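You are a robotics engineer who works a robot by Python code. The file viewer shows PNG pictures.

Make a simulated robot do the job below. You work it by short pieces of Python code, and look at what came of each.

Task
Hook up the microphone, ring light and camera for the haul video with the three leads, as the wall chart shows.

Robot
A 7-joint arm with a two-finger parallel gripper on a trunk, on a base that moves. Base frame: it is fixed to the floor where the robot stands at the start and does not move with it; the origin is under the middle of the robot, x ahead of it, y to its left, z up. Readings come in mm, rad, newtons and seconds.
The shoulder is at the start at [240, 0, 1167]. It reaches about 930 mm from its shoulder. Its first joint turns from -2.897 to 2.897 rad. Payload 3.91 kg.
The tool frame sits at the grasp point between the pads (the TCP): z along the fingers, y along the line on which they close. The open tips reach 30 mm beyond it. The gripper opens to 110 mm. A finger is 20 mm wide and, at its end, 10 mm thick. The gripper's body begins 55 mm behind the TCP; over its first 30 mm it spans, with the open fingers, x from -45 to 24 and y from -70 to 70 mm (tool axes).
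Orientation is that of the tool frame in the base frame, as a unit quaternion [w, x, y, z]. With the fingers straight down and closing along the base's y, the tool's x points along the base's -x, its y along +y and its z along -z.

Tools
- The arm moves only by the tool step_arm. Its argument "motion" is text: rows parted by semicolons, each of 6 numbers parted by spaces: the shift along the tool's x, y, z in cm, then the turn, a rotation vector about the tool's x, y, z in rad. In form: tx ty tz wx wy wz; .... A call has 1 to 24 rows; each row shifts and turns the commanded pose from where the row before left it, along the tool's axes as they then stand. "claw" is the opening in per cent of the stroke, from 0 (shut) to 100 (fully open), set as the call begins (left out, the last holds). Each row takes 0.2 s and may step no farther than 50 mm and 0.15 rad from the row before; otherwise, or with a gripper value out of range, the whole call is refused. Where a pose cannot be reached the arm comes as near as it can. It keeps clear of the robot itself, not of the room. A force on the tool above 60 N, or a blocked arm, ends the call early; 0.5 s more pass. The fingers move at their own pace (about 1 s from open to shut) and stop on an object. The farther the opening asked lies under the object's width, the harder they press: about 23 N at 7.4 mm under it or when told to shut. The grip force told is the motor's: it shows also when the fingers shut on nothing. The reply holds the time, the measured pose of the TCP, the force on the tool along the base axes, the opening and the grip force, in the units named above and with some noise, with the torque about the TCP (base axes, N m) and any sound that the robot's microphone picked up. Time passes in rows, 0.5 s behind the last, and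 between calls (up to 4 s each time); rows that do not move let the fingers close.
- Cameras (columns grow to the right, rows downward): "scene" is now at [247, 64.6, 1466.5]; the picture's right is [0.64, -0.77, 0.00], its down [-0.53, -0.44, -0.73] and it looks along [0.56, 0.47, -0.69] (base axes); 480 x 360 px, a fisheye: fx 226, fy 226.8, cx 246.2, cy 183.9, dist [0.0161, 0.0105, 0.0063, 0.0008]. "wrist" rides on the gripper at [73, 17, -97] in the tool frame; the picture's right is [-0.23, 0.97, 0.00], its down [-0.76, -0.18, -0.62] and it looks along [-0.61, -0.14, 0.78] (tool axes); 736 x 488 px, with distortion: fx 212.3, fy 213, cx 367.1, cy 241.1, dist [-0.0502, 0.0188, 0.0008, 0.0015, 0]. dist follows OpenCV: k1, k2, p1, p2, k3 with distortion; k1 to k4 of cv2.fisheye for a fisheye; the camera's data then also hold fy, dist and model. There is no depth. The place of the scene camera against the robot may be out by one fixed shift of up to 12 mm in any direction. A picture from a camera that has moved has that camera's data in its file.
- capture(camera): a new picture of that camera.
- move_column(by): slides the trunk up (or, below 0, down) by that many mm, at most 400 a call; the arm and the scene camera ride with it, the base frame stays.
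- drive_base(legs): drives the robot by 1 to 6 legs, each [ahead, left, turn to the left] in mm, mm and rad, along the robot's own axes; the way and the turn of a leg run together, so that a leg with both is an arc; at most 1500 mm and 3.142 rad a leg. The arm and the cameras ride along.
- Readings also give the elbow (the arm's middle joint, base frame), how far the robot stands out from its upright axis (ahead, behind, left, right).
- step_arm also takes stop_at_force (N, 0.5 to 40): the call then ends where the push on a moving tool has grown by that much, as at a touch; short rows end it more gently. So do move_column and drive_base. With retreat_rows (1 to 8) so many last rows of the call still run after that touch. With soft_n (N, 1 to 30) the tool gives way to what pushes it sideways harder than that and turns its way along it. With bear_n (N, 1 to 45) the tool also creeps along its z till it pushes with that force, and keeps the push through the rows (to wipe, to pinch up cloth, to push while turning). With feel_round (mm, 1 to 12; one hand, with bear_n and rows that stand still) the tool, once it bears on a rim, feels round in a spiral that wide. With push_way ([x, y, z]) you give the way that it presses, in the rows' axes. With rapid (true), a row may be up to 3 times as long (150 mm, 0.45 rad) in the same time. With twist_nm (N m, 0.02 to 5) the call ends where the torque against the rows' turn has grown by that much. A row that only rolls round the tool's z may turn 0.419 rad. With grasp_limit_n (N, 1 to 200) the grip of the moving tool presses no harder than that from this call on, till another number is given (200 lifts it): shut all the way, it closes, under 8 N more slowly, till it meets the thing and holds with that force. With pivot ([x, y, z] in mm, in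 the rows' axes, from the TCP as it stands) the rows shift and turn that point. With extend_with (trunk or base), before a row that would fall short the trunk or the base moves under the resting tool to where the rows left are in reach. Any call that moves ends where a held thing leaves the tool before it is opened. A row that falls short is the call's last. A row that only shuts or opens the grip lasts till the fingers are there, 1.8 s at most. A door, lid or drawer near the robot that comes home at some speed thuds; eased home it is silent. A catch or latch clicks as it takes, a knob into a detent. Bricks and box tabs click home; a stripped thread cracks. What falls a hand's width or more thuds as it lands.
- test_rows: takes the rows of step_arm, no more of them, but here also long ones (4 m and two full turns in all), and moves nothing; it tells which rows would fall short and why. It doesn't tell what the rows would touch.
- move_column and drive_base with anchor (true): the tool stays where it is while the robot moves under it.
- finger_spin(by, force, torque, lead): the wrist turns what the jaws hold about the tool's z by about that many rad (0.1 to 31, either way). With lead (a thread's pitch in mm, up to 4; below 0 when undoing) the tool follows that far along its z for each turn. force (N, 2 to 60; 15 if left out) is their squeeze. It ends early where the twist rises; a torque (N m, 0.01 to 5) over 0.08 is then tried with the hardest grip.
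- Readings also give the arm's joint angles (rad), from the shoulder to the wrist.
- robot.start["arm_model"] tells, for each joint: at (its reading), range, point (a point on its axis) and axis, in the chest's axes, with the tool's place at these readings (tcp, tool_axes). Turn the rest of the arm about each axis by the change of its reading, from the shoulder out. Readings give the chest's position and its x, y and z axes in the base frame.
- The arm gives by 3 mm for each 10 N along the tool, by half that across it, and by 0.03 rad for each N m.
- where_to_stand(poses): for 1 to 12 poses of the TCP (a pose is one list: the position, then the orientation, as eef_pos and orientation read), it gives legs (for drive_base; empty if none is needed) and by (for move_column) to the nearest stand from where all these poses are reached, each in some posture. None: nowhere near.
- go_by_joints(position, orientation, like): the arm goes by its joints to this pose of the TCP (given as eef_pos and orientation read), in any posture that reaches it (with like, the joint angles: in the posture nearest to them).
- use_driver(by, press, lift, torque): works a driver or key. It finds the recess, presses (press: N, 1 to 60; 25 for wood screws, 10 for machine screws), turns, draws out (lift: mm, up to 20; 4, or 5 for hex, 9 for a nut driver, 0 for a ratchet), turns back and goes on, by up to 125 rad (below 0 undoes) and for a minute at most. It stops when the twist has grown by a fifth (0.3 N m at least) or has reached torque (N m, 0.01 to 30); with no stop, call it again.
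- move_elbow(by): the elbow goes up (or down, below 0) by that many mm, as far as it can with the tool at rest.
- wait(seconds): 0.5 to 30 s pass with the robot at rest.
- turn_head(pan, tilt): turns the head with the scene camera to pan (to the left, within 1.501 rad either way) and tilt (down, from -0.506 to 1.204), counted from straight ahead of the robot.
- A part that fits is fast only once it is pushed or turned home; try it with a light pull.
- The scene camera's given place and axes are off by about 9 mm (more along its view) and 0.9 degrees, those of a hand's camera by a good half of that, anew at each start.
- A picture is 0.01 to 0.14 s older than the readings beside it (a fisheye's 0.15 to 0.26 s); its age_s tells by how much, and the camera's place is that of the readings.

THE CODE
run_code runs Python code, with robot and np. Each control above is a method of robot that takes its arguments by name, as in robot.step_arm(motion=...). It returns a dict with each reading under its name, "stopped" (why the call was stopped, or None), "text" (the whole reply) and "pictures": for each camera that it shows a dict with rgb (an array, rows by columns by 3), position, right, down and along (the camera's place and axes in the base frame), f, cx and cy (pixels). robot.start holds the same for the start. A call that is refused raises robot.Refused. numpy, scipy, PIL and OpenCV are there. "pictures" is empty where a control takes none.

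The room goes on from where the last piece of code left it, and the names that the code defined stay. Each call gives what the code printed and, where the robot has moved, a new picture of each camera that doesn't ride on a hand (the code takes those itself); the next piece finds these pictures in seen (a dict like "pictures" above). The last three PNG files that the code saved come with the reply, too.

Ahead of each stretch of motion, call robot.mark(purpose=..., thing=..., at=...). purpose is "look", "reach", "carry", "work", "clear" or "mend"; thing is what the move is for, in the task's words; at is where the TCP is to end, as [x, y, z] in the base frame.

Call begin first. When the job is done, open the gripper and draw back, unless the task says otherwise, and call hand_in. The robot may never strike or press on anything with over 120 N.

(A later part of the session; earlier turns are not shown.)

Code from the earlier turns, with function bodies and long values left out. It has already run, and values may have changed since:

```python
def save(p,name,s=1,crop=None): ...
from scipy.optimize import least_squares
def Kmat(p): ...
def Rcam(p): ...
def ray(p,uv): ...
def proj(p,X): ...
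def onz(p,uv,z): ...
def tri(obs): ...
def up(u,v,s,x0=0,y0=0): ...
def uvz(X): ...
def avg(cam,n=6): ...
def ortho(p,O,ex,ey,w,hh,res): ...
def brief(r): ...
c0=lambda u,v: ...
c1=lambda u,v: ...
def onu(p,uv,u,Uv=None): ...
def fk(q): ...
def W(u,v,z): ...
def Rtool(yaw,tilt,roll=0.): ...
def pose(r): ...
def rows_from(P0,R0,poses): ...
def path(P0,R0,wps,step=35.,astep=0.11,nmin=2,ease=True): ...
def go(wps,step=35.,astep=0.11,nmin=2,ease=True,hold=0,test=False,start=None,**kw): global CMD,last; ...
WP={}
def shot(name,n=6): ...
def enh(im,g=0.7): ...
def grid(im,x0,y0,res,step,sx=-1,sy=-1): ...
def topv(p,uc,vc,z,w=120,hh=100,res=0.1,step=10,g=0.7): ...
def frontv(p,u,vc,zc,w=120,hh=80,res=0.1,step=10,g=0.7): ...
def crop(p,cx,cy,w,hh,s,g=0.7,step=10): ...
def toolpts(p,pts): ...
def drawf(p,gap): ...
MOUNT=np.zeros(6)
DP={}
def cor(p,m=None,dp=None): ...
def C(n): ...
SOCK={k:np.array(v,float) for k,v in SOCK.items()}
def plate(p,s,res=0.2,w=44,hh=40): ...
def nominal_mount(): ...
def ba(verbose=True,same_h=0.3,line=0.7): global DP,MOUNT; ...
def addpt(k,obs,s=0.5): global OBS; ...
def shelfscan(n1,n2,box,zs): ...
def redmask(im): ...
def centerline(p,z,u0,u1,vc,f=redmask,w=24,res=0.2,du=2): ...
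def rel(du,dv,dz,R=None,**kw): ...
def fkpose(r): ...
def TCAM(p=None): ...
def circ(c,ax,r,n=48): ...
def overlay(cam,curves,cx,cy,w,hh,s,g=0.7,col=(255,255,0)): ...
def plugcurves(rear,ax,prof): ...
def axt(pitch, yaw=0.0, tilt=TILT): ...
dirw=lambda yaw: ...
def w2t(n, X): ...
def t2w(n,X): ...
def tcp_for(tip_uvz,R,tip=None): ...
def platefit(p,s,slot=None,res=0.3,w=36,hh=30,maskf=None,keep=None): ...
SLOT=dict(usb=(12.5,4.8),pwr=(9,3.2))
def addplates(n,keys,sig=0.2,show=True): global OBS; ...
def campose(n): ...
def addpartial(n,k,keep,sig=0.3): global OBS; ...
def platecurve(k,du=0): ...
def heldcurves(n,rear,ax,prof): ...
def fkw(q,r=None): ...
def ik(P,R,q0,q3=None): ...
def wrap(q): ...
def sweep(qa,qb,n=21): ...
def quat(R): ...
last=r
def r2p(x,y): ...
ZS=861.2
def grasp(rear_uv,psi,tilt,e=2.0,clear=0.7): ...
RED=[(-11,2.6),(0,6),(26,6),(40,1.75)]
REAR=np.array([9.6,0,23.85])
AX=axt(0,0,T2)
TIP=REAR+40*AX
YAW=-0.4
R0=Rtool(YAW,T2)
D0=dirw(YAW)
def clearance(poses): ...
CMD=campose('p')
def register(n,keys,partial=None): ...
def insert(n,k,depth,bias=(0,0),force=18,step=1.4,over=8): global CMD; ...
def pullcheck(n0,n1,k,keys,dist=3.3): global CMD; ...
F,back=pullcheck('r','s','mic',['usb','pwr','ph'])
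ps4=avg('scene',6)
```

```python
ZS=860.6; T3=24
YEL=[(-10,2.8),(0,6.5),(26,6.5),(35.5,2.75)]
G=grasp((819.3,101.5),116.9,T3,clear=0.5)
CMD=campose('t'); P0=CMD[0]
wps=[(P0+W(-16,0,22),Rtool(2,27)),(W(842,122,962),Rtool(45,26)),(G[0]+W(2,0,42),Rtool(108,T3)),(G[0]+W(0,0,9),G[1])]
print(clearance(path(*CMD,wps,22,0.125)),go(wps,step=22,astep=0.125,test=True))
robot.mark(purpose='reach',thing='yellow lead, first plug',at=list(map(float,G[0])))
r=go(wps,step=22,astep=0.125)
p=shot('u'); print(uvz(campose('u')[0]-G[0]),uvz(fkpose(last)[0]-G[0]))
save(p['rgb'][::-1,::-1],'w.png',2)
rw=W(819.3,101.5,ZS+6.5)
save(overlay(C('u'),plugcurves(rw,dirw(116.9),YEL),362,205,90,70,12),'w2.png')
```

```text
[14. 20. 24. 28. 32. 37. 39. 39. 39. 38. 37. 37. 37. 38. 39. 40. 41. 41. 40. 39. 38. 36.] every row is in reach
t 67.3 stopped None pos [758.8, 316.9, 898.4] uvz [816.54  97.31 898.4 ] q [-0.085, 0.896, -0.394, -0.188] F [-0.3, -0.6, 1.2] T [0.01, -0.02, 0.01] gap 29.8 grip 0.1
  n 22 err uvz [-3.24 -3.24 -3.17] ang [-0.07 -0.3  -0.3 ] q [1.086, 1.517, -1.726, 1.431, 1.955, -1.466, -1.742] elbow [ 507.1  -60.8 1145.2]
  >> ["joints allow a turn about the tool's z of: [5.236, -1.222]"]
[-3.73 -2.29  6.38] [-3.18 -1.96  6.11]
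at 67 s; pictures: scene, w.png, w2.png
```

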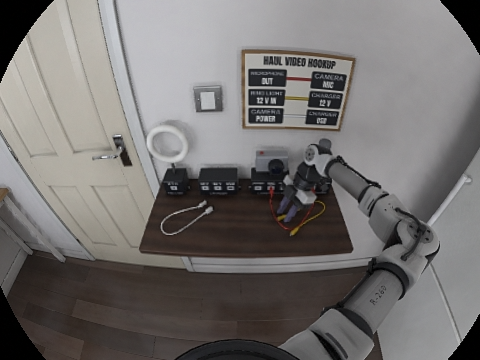

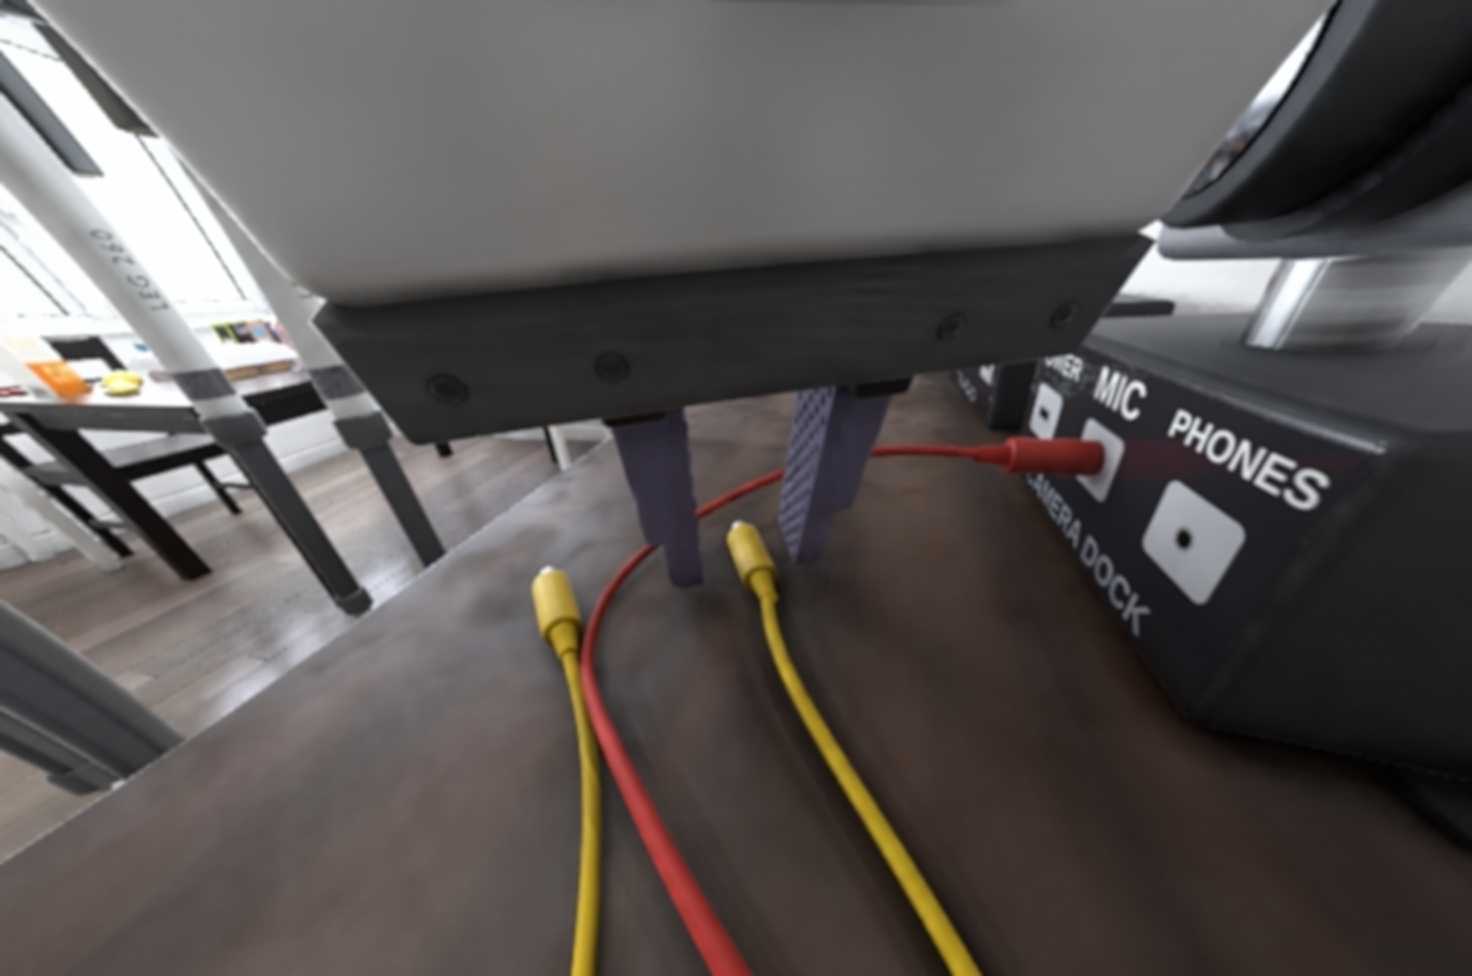

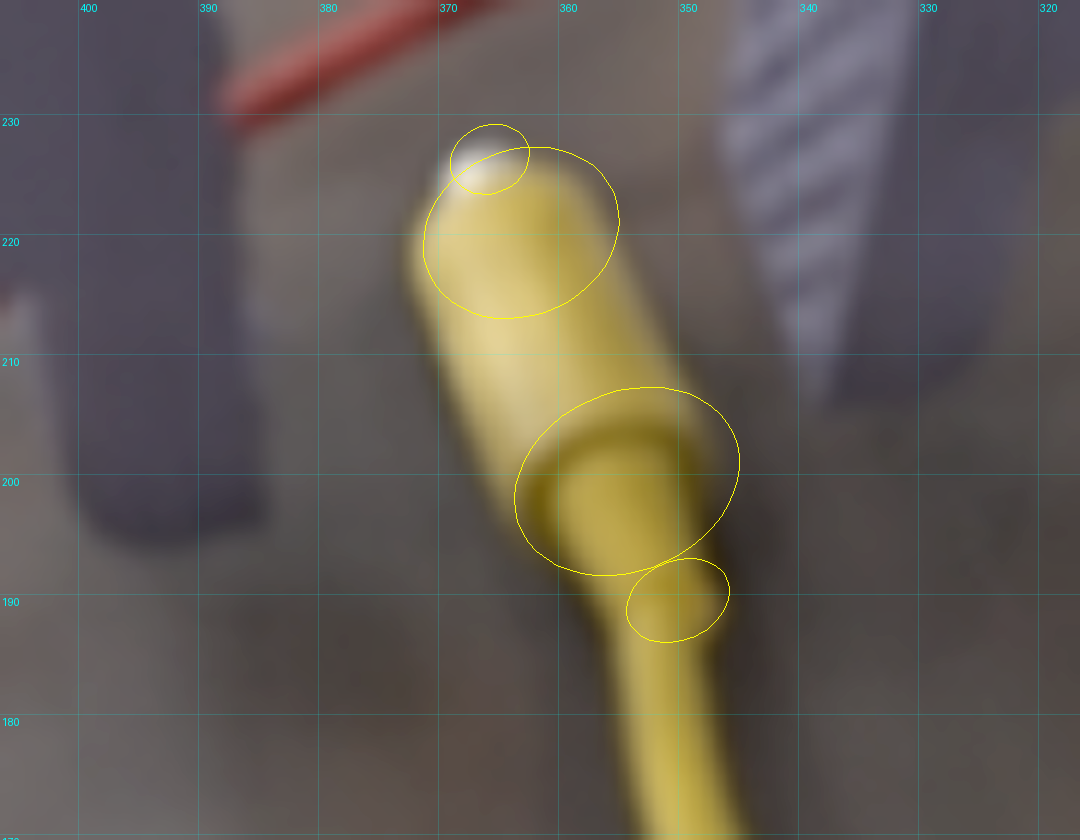

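```python
register('u',['ph'])
def nudge(n,X,dpx):
    """move a point in its level plane so that its picture shifts by dpx"""
    c=C(n); return onz(c,proj(c,X)+np.array(dpx),X[2])
c=C('u'); print(proj(c,rw))
rw2=onz(c,(355.3,197.9),ZS+6.5); print(uvz(rw2))
save(overlay(C('u'),plugcurves(rw2,dirw(116.9),YEL),362,205,90,70,12),'w1.png')
G=grasp(uvz(rw2)[:2],116.9,T3,clear=0.8,e=2.3)
CMD=campose('u'); print('to go',uvz(G[0]-CMD[0]))
r=go([G],step=2.0,stop_at_force=5)
p=shot('v'); register('v',['ph']); print(uvz(campose('v')[0]-G[0]),uvz(fkpose(last)[0]-G[0]))
r=rel(0,0,0,nmin=1,claw=0)
p=shot('w'); register('w',['ph']); print(uvz(campose('w')[0]-G[0]),uvz(fkpose(last)[0]-G[0]))
save(np.hstack([overlay(C(n),plugcurves(rw2,dirw(116.9),YEL),362,205,60,70,12) for n in 'vw']),'w2.png')
print(w2t('v',rw2),w2t('w',rw2))
```

```text
reg u [-0.18  0.19 -0.18] [-0.01 -0.03 -0.02] res px [[-0.01, 0.01]]
[354.58 198.95]
[819.04 100.37 867.1 ]
to go [ 3.06  1.41 -6.34]
t 68.5 stopped None pos [761.2, 321.4, 891.8] uvz [820.08 100.98 891.8 ] q [-0.081, 0.896, -0.391, -0.193] F [-0.9, -0.2, 1.5] T [0.02, 0.01, -0.01] gap 29.8 grip 0.2
  n 5 err uvz [ 0.69  1.29 -1.07] ang [-0.    0.37  0.15] q [1.066, 1.504, -1.731, 1.408, 1.95, -1.471, -1.751] elbow [ 512.09  -61.17 1141.5 ]
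  >> ["joints allow a turn about the tool's z of: [5.236, -1.222]"]
reg v [0.32 0.16 0.38] [-0.01  0.05 -0.01] res px [[0.01, 0.0]]
[-0.24  1.35 -0.42] [ 0.09  2.55 -1.61]
t 69.4 stopped None pos [760.8, 321.3, 892.1] uvz [819.66 101.   892.1 ] q [-0.082, 0.896, -0.391, -0.192] F [0.5, -2.8, 3.9] T [-0.03, 0.04, -0.02] gap 10.4 grip 22.8
  n 1 err uvz [ 0.27  1.31 -0.77] ang [0.01 0.21 0.12] q [1.066, 1.504, -1.73, 1.405, 1.948, -1.471, -1.752] elbow [ 512.09  -61.17 1141.5 ]
  >> ['mean force: [-1.04, -0.8, 2.31]', "joints allow a turn about the tool's z of: [5.236, -1.222]"]
reg w [-0.8   0.13 -0.92] [-0.01 -0.12 -0.01] res px [[-0.02, 0.0]]
[ 0.46  1.18 -0.68] [ 1.02  1.23 -1.45]
[10.88  0.23 22.91] [10.3   0.87 22.88]
at 69 s; pictures: scene, w1.png, w2.png
```

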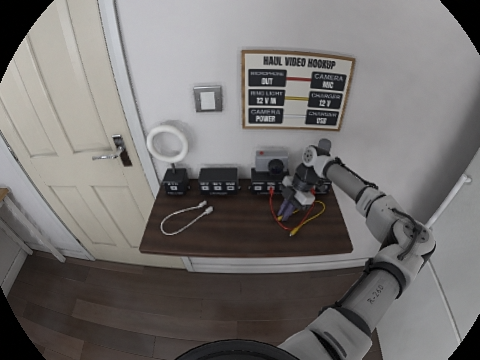

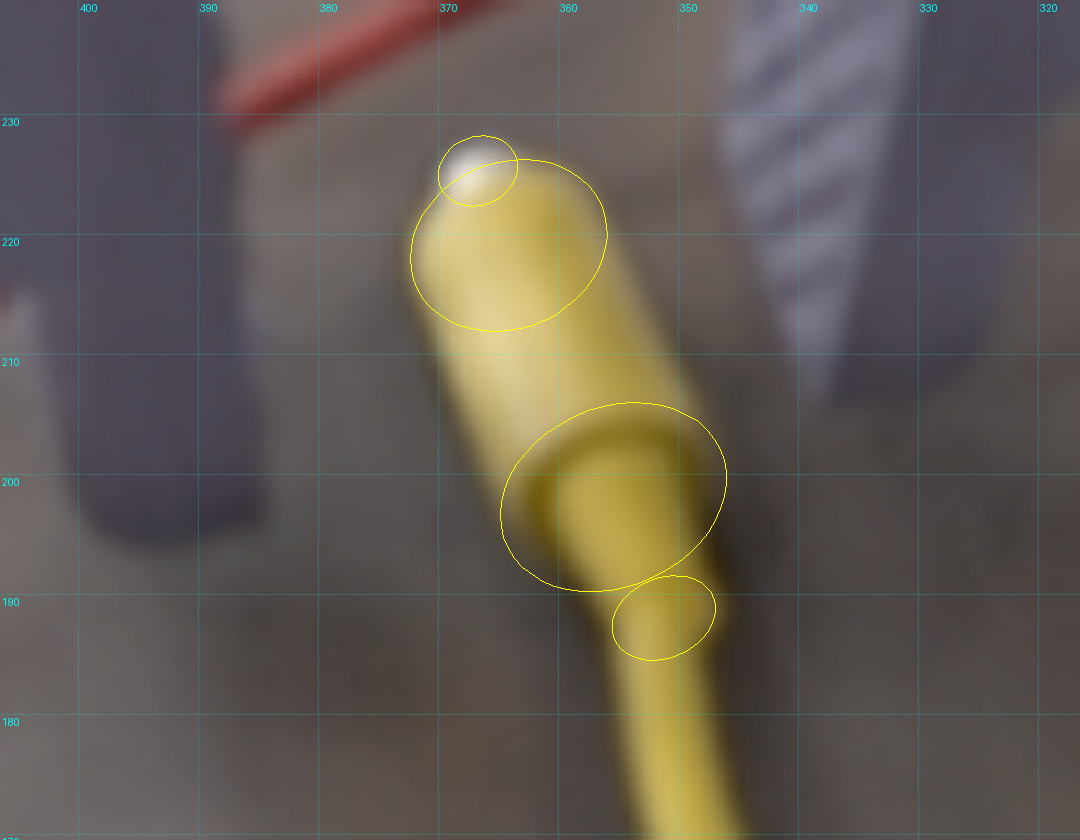

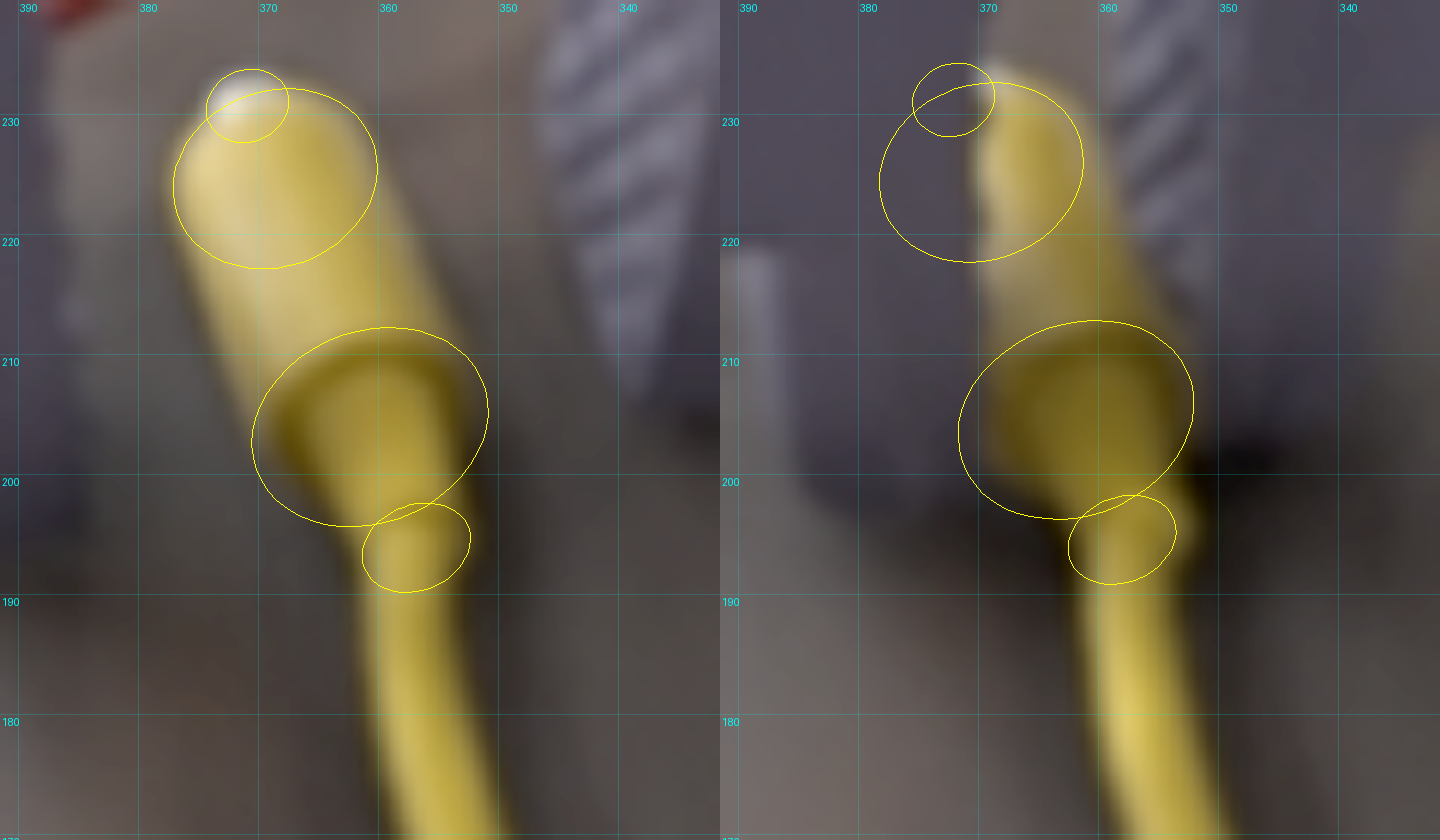

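```python
REAR=np.array([10.2,0,22.8]); AX=axt(0,0,T3); TIP=REAR+35.5*AX
YAW=-0.45; R0=Rtool(YAW,T3); D0=dirw(YAW)
CMD=campose('w'); P0=CMD[0]
wps=[(P0+W(2,2,30),Rtool(114,T3)),(W(828,170,942),Rtool(100,T3)),(W(832,340,942),Rtool(72,T3))]
print(clearance(path(*CMD,wps,15,0.1)))
robot.mark(purpose='carry',thing='yellow lead to ring light 12 V IN',at=list(map(float,tcp_for(SOCK['ring']+[9.5,0,0],R0))))
r=go(wps,step=15)
p=shot('x')
save(p['rgb'][::-1,::-1],'w.png',2)
ps5=avg('scene',6)
save(topv(ps5,820,240,867+2,700,340,0.5,50),'top2.png')
```

```text
[36. 35. 35. 35. 34. 31. 28. 28. 29. 29. 31. 33. 39. 46. 55. 65. 65. 64. 64. 63. 63. 63. 63.]
t 74.3 stopped None pos [706.2, 555.5, 940.3] uvz [831.19 341.2  940.3 ] q [0.147, -0.682, 0.702, 0.143] F [-0.9, 0.2, 0.4] T [0.01, -0.02, 0.02] gap 10.4 grip 22.7
  n 23 err uvz [-0.81  1.2  -1.7 ] ang [-0.31  0.12  0.48] q [0.836, 1.679, -1.765, 1.815, 1.78, -0.965, -0.367] elbow [ 574.67   -5.26 1204.3 ]
  >> ["joints allow a turn about the tool's z of: [3.84, -2.618]"]
at 74 s; pictures: scene, w.png, top2.png
```

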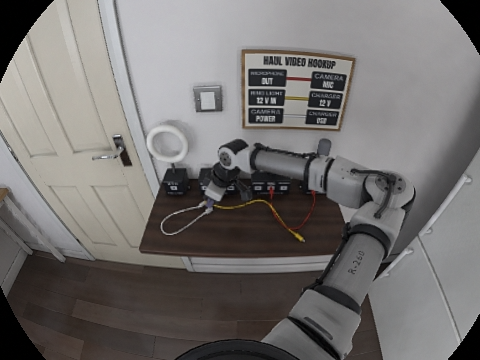

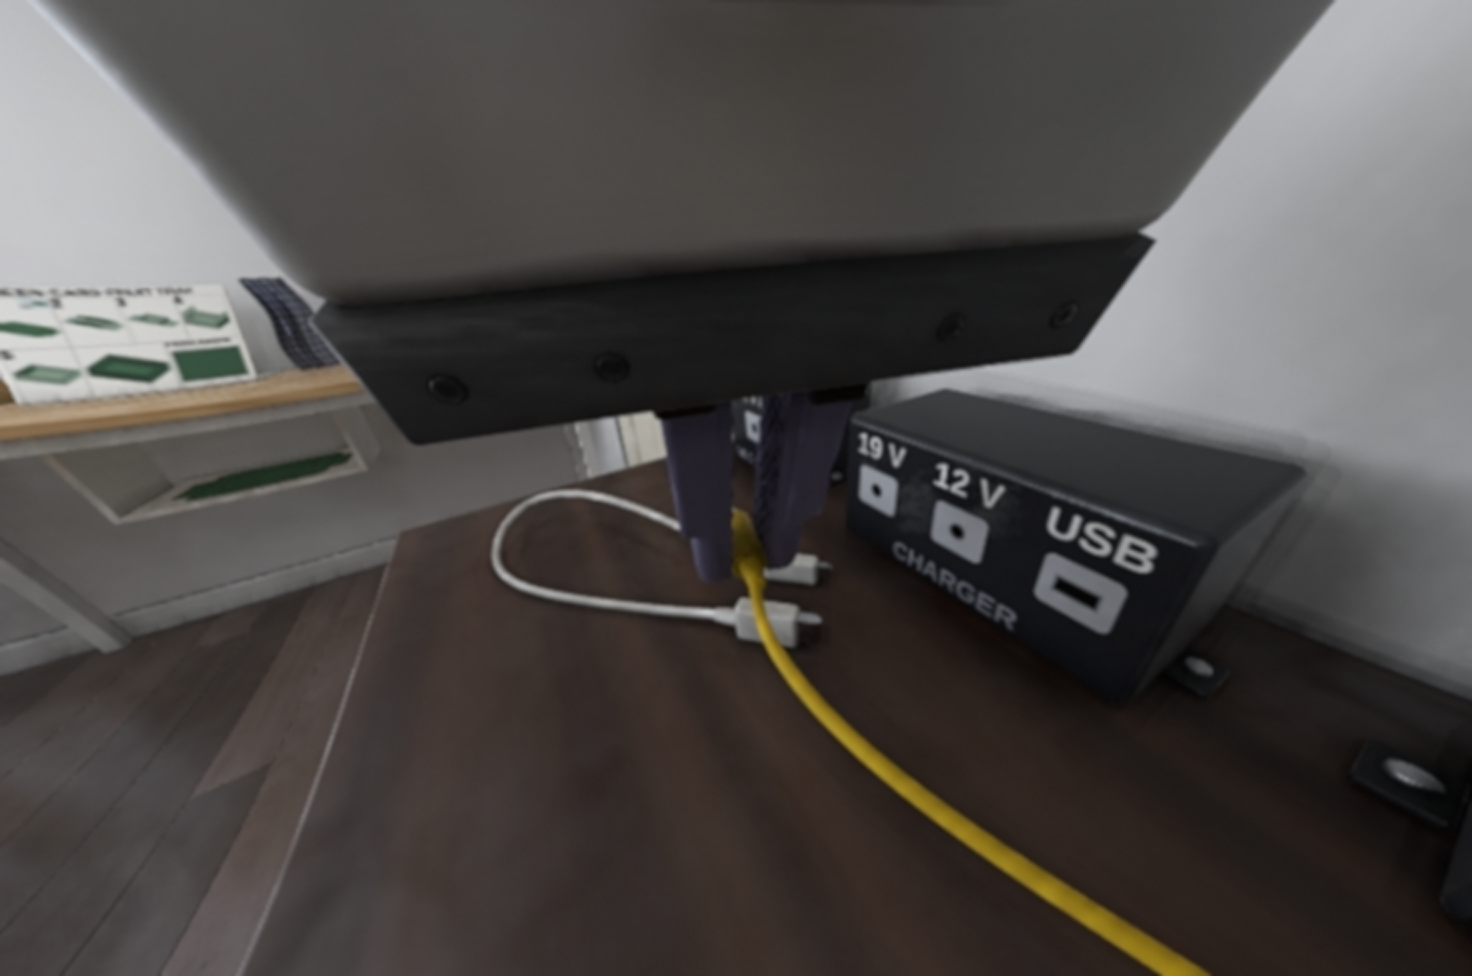

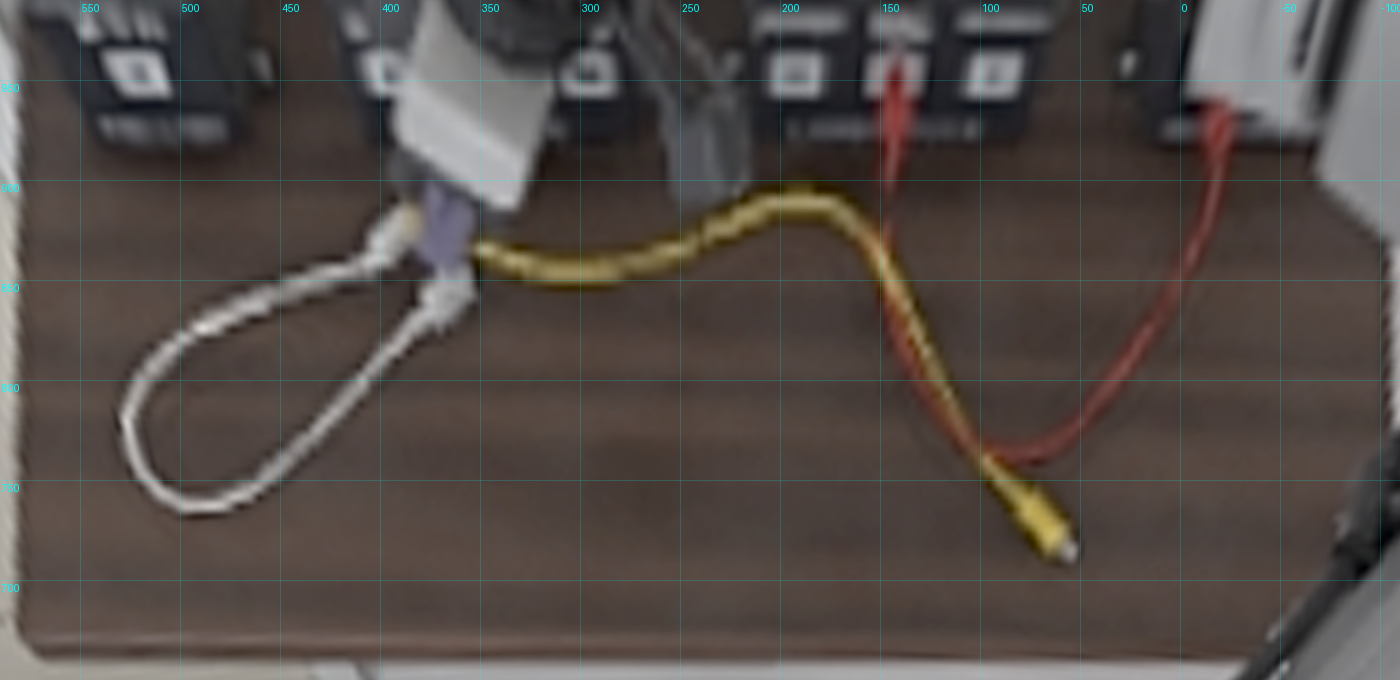

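```python
register('x',['c19','c12','usb'])
CMD=campose('x')
wps=[(W(832,500,948),Rtool(50,T3))]
r=go(wps,step=12,ease=False,stop_at_force=5)
ps5=avg('scene',6)
save(topv(ps5,820,240,867+2,700,340,0.5,50),'top2.png')
p=shot('y'); save(p['rgb'][::-1,::-1],'w.png',2)
```

```text
reg x [-0.68 -0.14  0.85] [ 0.08 -0.08 -0.02] res px [[-0.1, -0.11], [-0.02, -0.01], [0.06, 0.07]]
t 81.3 stopped None pos [665.3, 708.7, 948.0] uvz [833.75 499.74 948.  ] q [0.175, -0.529, 0.823, 0.112] F [0.1, 0.0, -0.1] T [-0.01, 0.0, 0.01] gap 10.4 grip 23.1
  n 14 err uvz [ 1.75 -0.26  0.  ] ang [-0.05 -0.02 -0.42] q [0.44, 1.785, -1.841, 1.766, 1.531, -0.892, 0.504] elbow [ 645.43  116.74 1238.3 ]
  >> ["joints allow a turn about the tool's z of: [2.443, -3.491]"]
at 81 s; pictures: scene, top2.png, w.png
```

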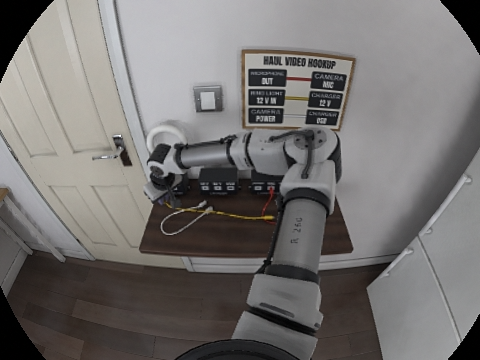

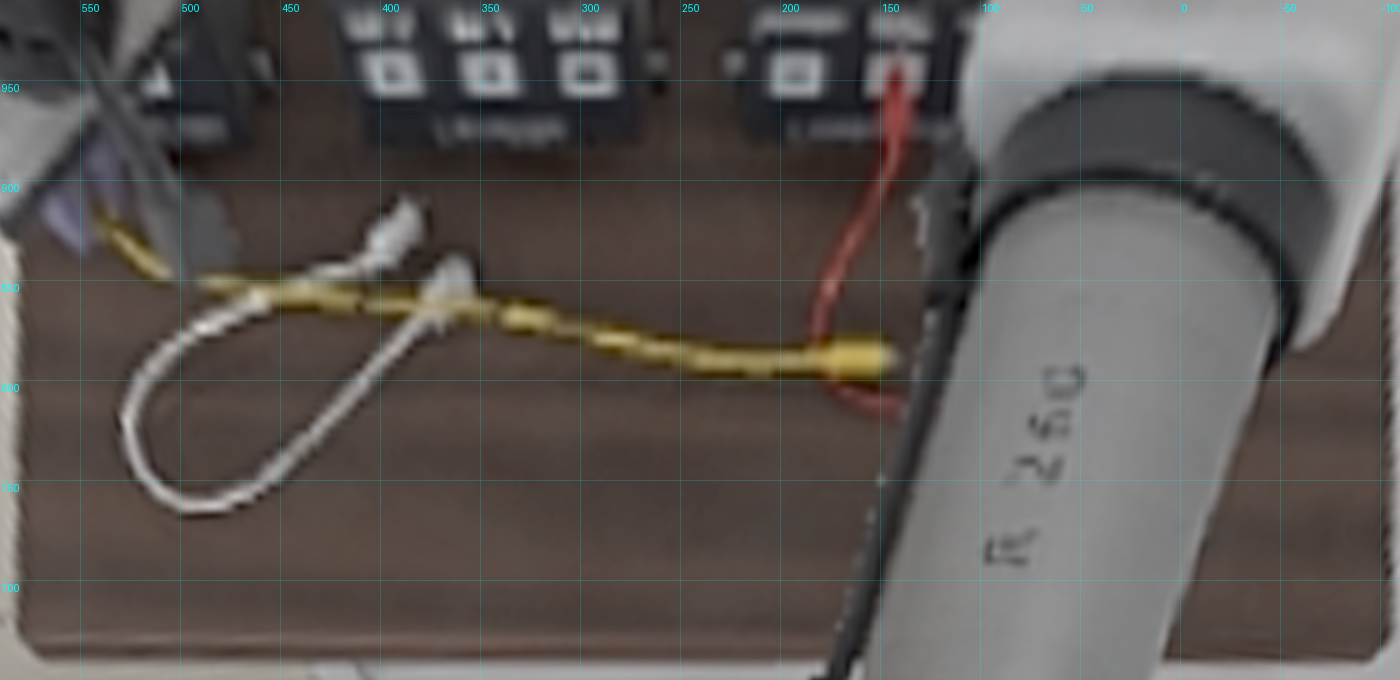

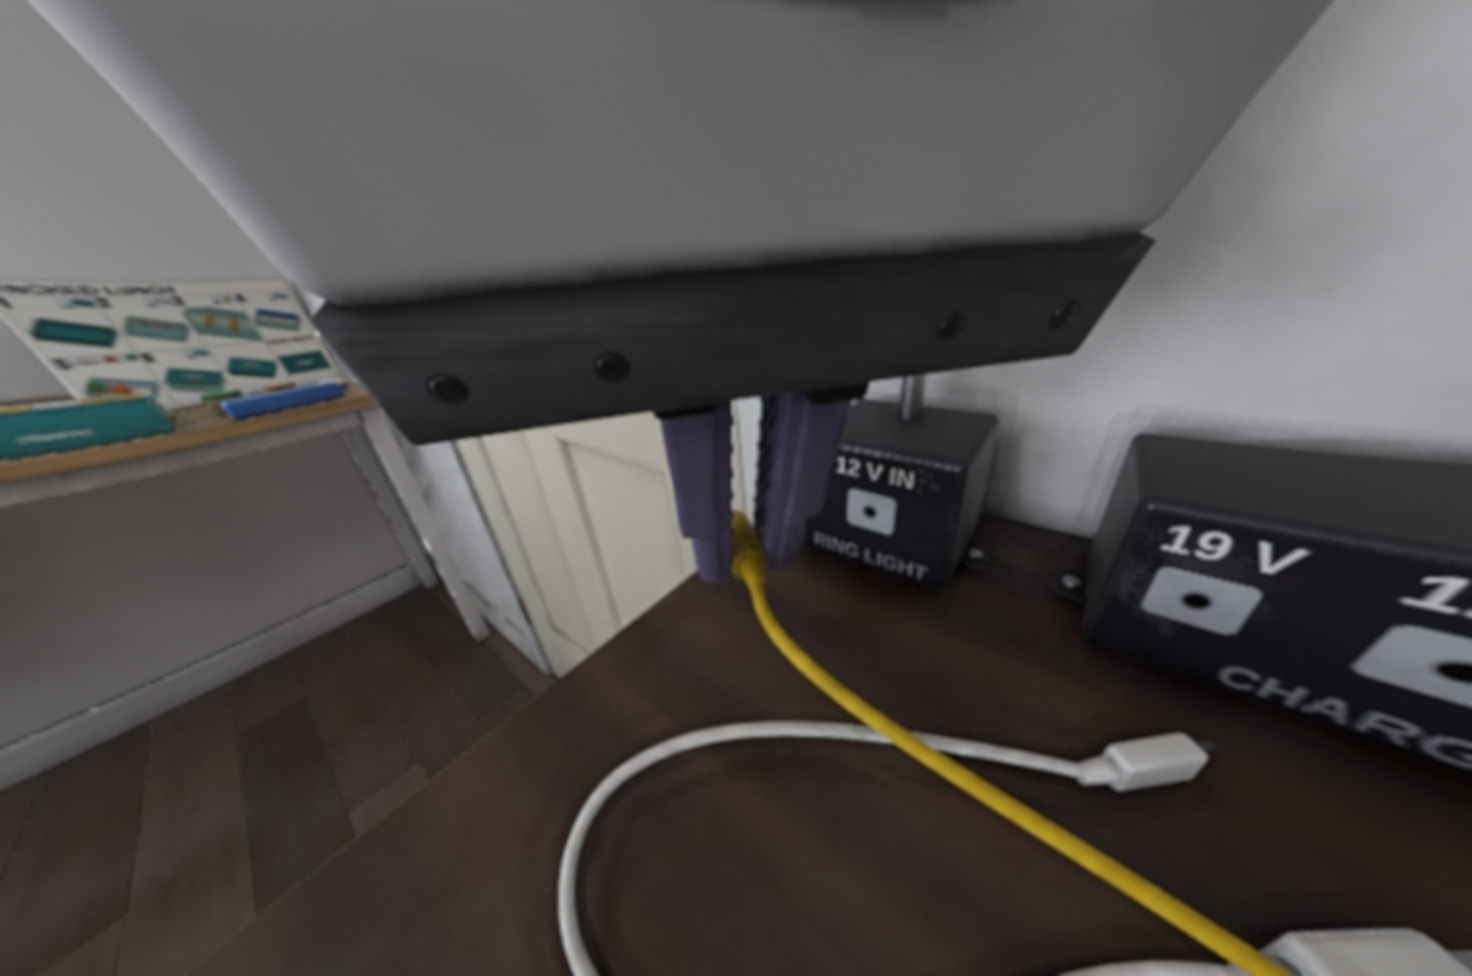

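```python
addplates('y',['ring','c19']); addplates('x',['c19','c12','usb'],show=False); ba(False); print(SOCK['ring'],SOCK['c12'],DP['y'])
CMD=campose('y')
r=go([(W(830,535,1030),Rtool(42,T3))],step=12,ease=False,stop_at_force=4.5)
ps5=avg('scene',6)
save(topv(ps5,820,240,867+2,700,340,0.5,50),'top2.png')
p=shot('z'); save(p['rgb'][::-1,::-1],'w.png',2)
```

```text
y ring [926.22 495.77 896.69] d [0.25 0.05] hole-c [ 0.18 -0.2 ] [24.6 20.9  5.8] rms 4.1 ok 0.93
y c19 [925.39 376.95 896.72] d [0.49 0.08] hole-c [-0.12 -0.29] [24.3 20.9  6.4] rms 5.8 ok 0.93
[925.98 495.43 896.81] [924.96 330.74 896.76] [-0.01 -0.04 -0.19  0.   -0.    0.  ]
t 85.2 stopped None pos [652.2, 742.6, 1029.5] uvz [ 830.42  535.93 1029.5 ] q [0.182, -0.475, 0.855, 0.102] F [-0.5, -0.6, -0.3] T [-0.01, 0.01, 0.02] gap 10.4 grip 23.0
  n 8 err uvz [ 0.42  0.93 -0.5 ] ang [ 0.12 -0.    0.26] q [0.367, 1.906, -1.742, 1.733, 1.621, -1.012, 0.663] elbow [ 642.76  144.64 1280.6 ]
  >> ["joints allow a turn about the tool's z of: [2.269, -3.665]"]
at 85 s; pictures: scene, top2.png, w.png
```

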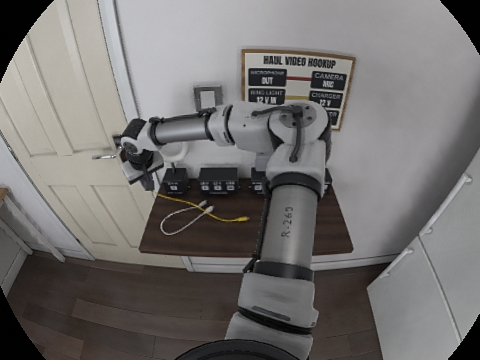

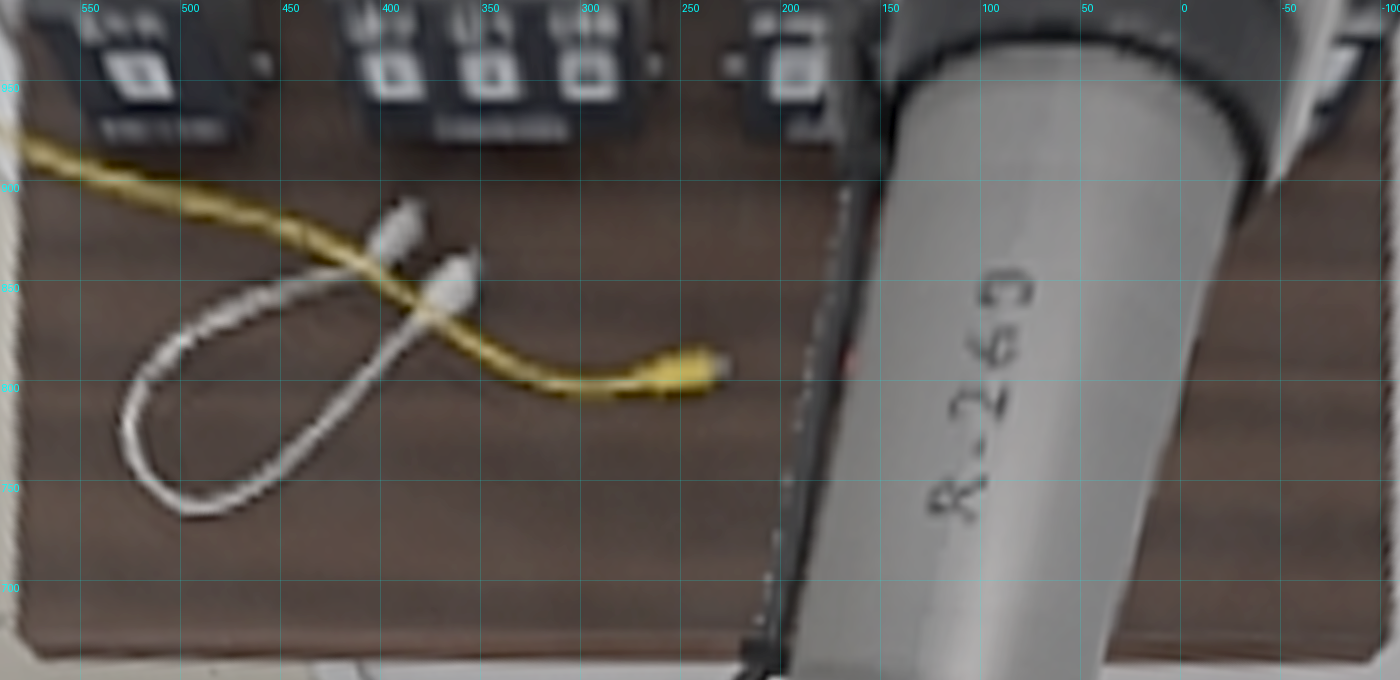

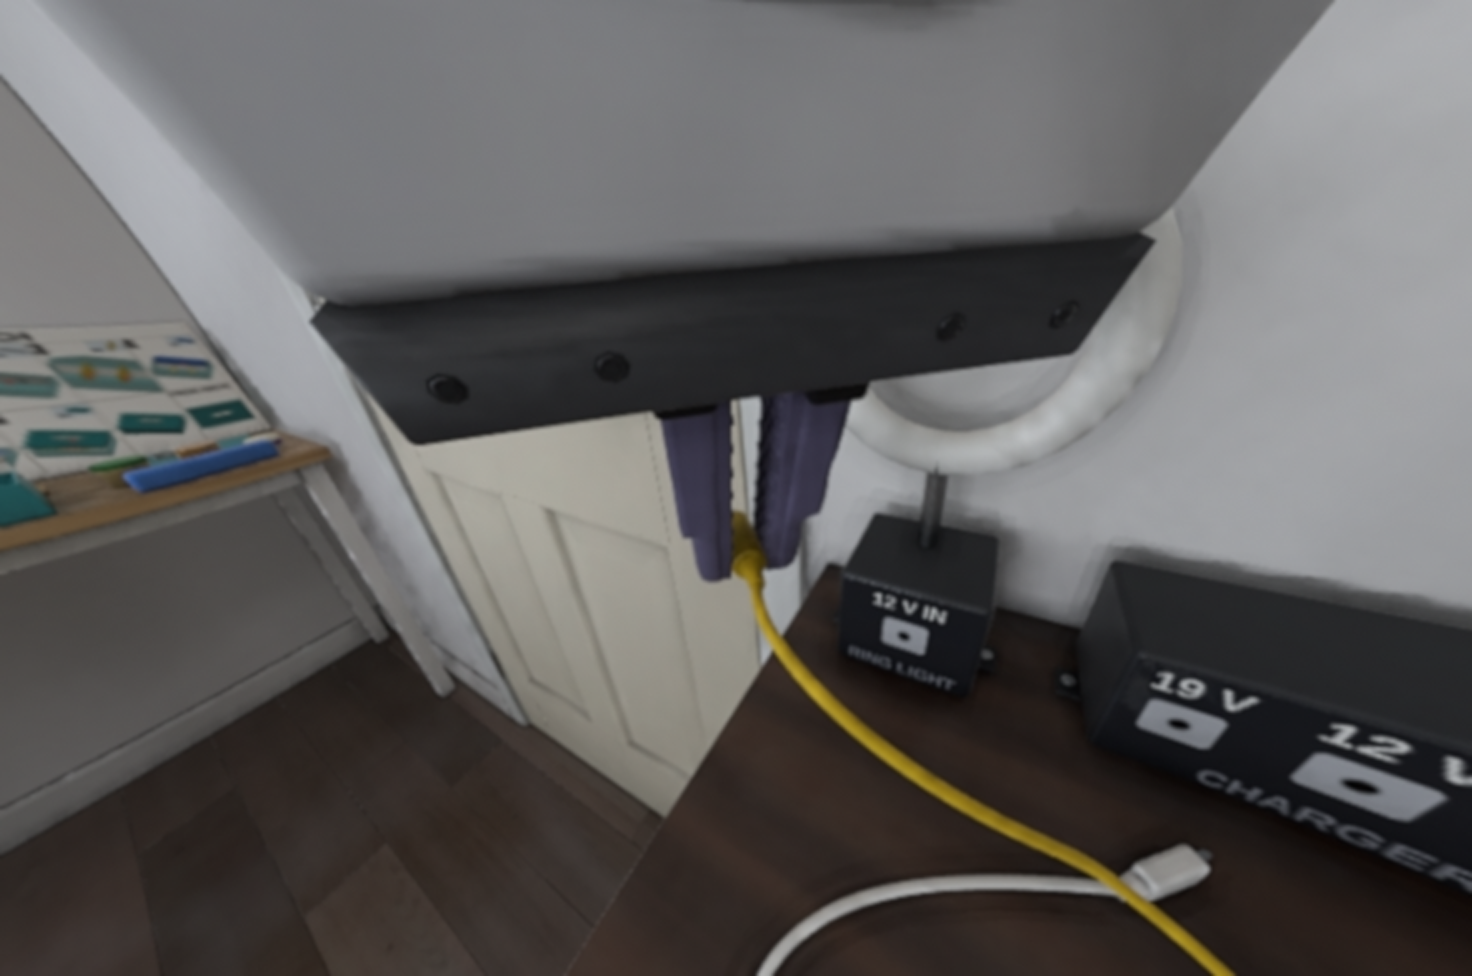

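```python
addplates('z',['ring','c19','c12']); 
for n,ks in dict(q=['c12','usb','pwr','ph2'],r=['usb','pwr','ph'],t=['usb','c12'],u=['ph']).items(): addplates(n,ks,show=False)
ba()
CMD=campose('z')
wps=[(W(848,508,955),Rtool(16,T3)),(tcp_for(SOCK['ring']+[-8,0,0],R0),R0)]
print(clearance(path(*CMD,wps,18,0.1)))
r=go(wps,step=18)
p=shot('A')
save(p['rgb'][::-1,::-1],'w.png',2)
register('A',['c19'])
save(np.hstack([overlay(TCAM(WP['w']),plugcurves(REAR,AX,YEL),362,222,80,80,9),overlay(C('A'),platecurve('ring')+heldcurves('A',REAR,AX,YEL),362,222,80,80,9)]),'w2.png')
save(frontv(C('A'),926,460,895,200,90,0.15,5),'front.png')
print('tip',uvz(t2w('A',TIP))-SOCK['ring'])
```

```text
z ring [925.98 495.33 897.39] d [-0.1   0.57] hole-c [ 0.07 -0.36] [24.5 21.2  5.7] rms 4.8 ok 0.93
z c19 [925.2  376.92 897.28] d [0.38 0.48] hole-c [-0.22 -0.44] [24.3 21.1  6.1] rms 5.8 ok 0.93
z c12 [924.96 331.05 897.16] d [0.32 0.4 ] hole-c [-0.26 -0.37] [24.2 20.9  6.3] rms 5.8 ok 0.93
mount [ 3.15 -0.72 -1.21] [ 0.14 -0.2  -0.57] sd [0.23 0.33 0.31] [0.1  0.07 0.05] tool cam [ 73.97  20.07 -98.8 ]
  a [ 0.02 -0.15 -0.19] [ 0.04 -0.01 -0.05] rms 0.32
  b [ 0.13  0.08 -0.04] [-0.01  0.03  0.03] rms 0.39
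  c [ 0.22 -0.07 -0.13] [ 0.01  0.06 -0.03] rms 0.18
  d [-0.11  0.08 -0.13] [-0.03 -0.05 -0.02] rms 0.2
  f [ 0.45 -0.1  -0.26] [ 0.    0.07 -0.08] rms 0.24
  g [ 0.   -0.18  0.28] [ 0.02  0.   -0.03] rms 0.18
  h [-0.11 -0.24 -0.08] [ 0.04  0.   -0.03] rms 0.15
  i [ 0.16 -0.09  0.04] [0.01 0.01 0.  ] rms 0.09
  j [0.15 0.56 0.18] [-0.07  0.03  0.05] rms 0.16
  k [-0.05 -0.11 -1.35] [0.04 0.03 0.03] rms 0.26
  m [-0.02  0.08 -0.27] [-0.02 -0.05  0.01] rms 0.13
  n [-0.37 -0.52 -0.5 ] [ 0.04 -0.06  0.03] rms 0.14
  q [0.51 0.16 0.76] [-0.03  0.02  0.04] rms 0.23
  r [-0.26 -0.    0.03] [ 0.01 -0.01  0.01] rms 0.22
  t [-0.23 -0.05 -0.  ] [ 0.01 -0.   -0.01] rms 0.26
  u [-0.06  0.17 -0.05] [-0.01 -0.01 -0.02] rms 0.05
  x [-0.32 -0.13  0.33] [ 0.04 -0.05  0.01] rms 0.41
  y [-0.08 -0.05 -0.09] [ 0.   -0.03  0.02] rms 0.07
  z [ 0.07 -0.1  -0.15] [ 0.04 -0.    0.01] rms 0.17
  fingers [-0.95  0.33  0.24  0.11  2.38  0.55 -1.69  0.69 -1.52  0.42 -0.08 -0.71  1.16  0.27 -0.52  0.25  0.97 -0.47  0.82 -0.3 ]
  c12 [924.93 330.69 896.71] [0.42 0.33 0.37]
  c19 [925.29 376.55 896.71] [0.45 0.35 0.38]
  mic [923.8  140.81 896.64] [0.34 0.29 0.36]
  out [922.53 -10.77 896.82] [0.52 0.46 0.4 ]
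  ph [923.51  94.87 896.64] [0.34 0.27 0.35]
  ph2 [922.5  -56.98 896.68] [0.57 0.45 0.41]
  pwr [924.05 186.76 896.68] [0.39 0.3  0.38]
  ring [925.93 495.3  896.83] [0.63 0.47 0.43]
  usb [924.35 284.5  896.9 ] [0.41 0.33 0.38]
[72. 73. 73. 67. 57. 50. 43. 36. 29. 22.]
t 87.6 stopped None pos [713.6, 718.3, 921.5] uvz [882.83 495.77 921.5 ] q [0.209, -0.13, 0.969, 0.028] F [0.3, -0.5, 0.2] T [0.0, 0.02, 0.03] gap 10.4 grip 22.7
  n 10 err uvz [ 0.36  0.19 -0.3 ] ang [-0.01 -0.34 -0.14] q [0.223, 1.808, -1.983, 1.58, 1.363, -1.079, 1.464] elbow [ 662.22  189.32 1238.8 ]
  >> ["joints allow a turn about the tool's z of: [1.571, -4.363]"]
reg A [ 0.19 -0.95  0.18] [0.14 0.05 0.07] res px [[0.01, -0.05]]
tip [-6.52 -0.6   0.34]
at 88 s; pictures: scene, w.png, w2.png, front.png
```

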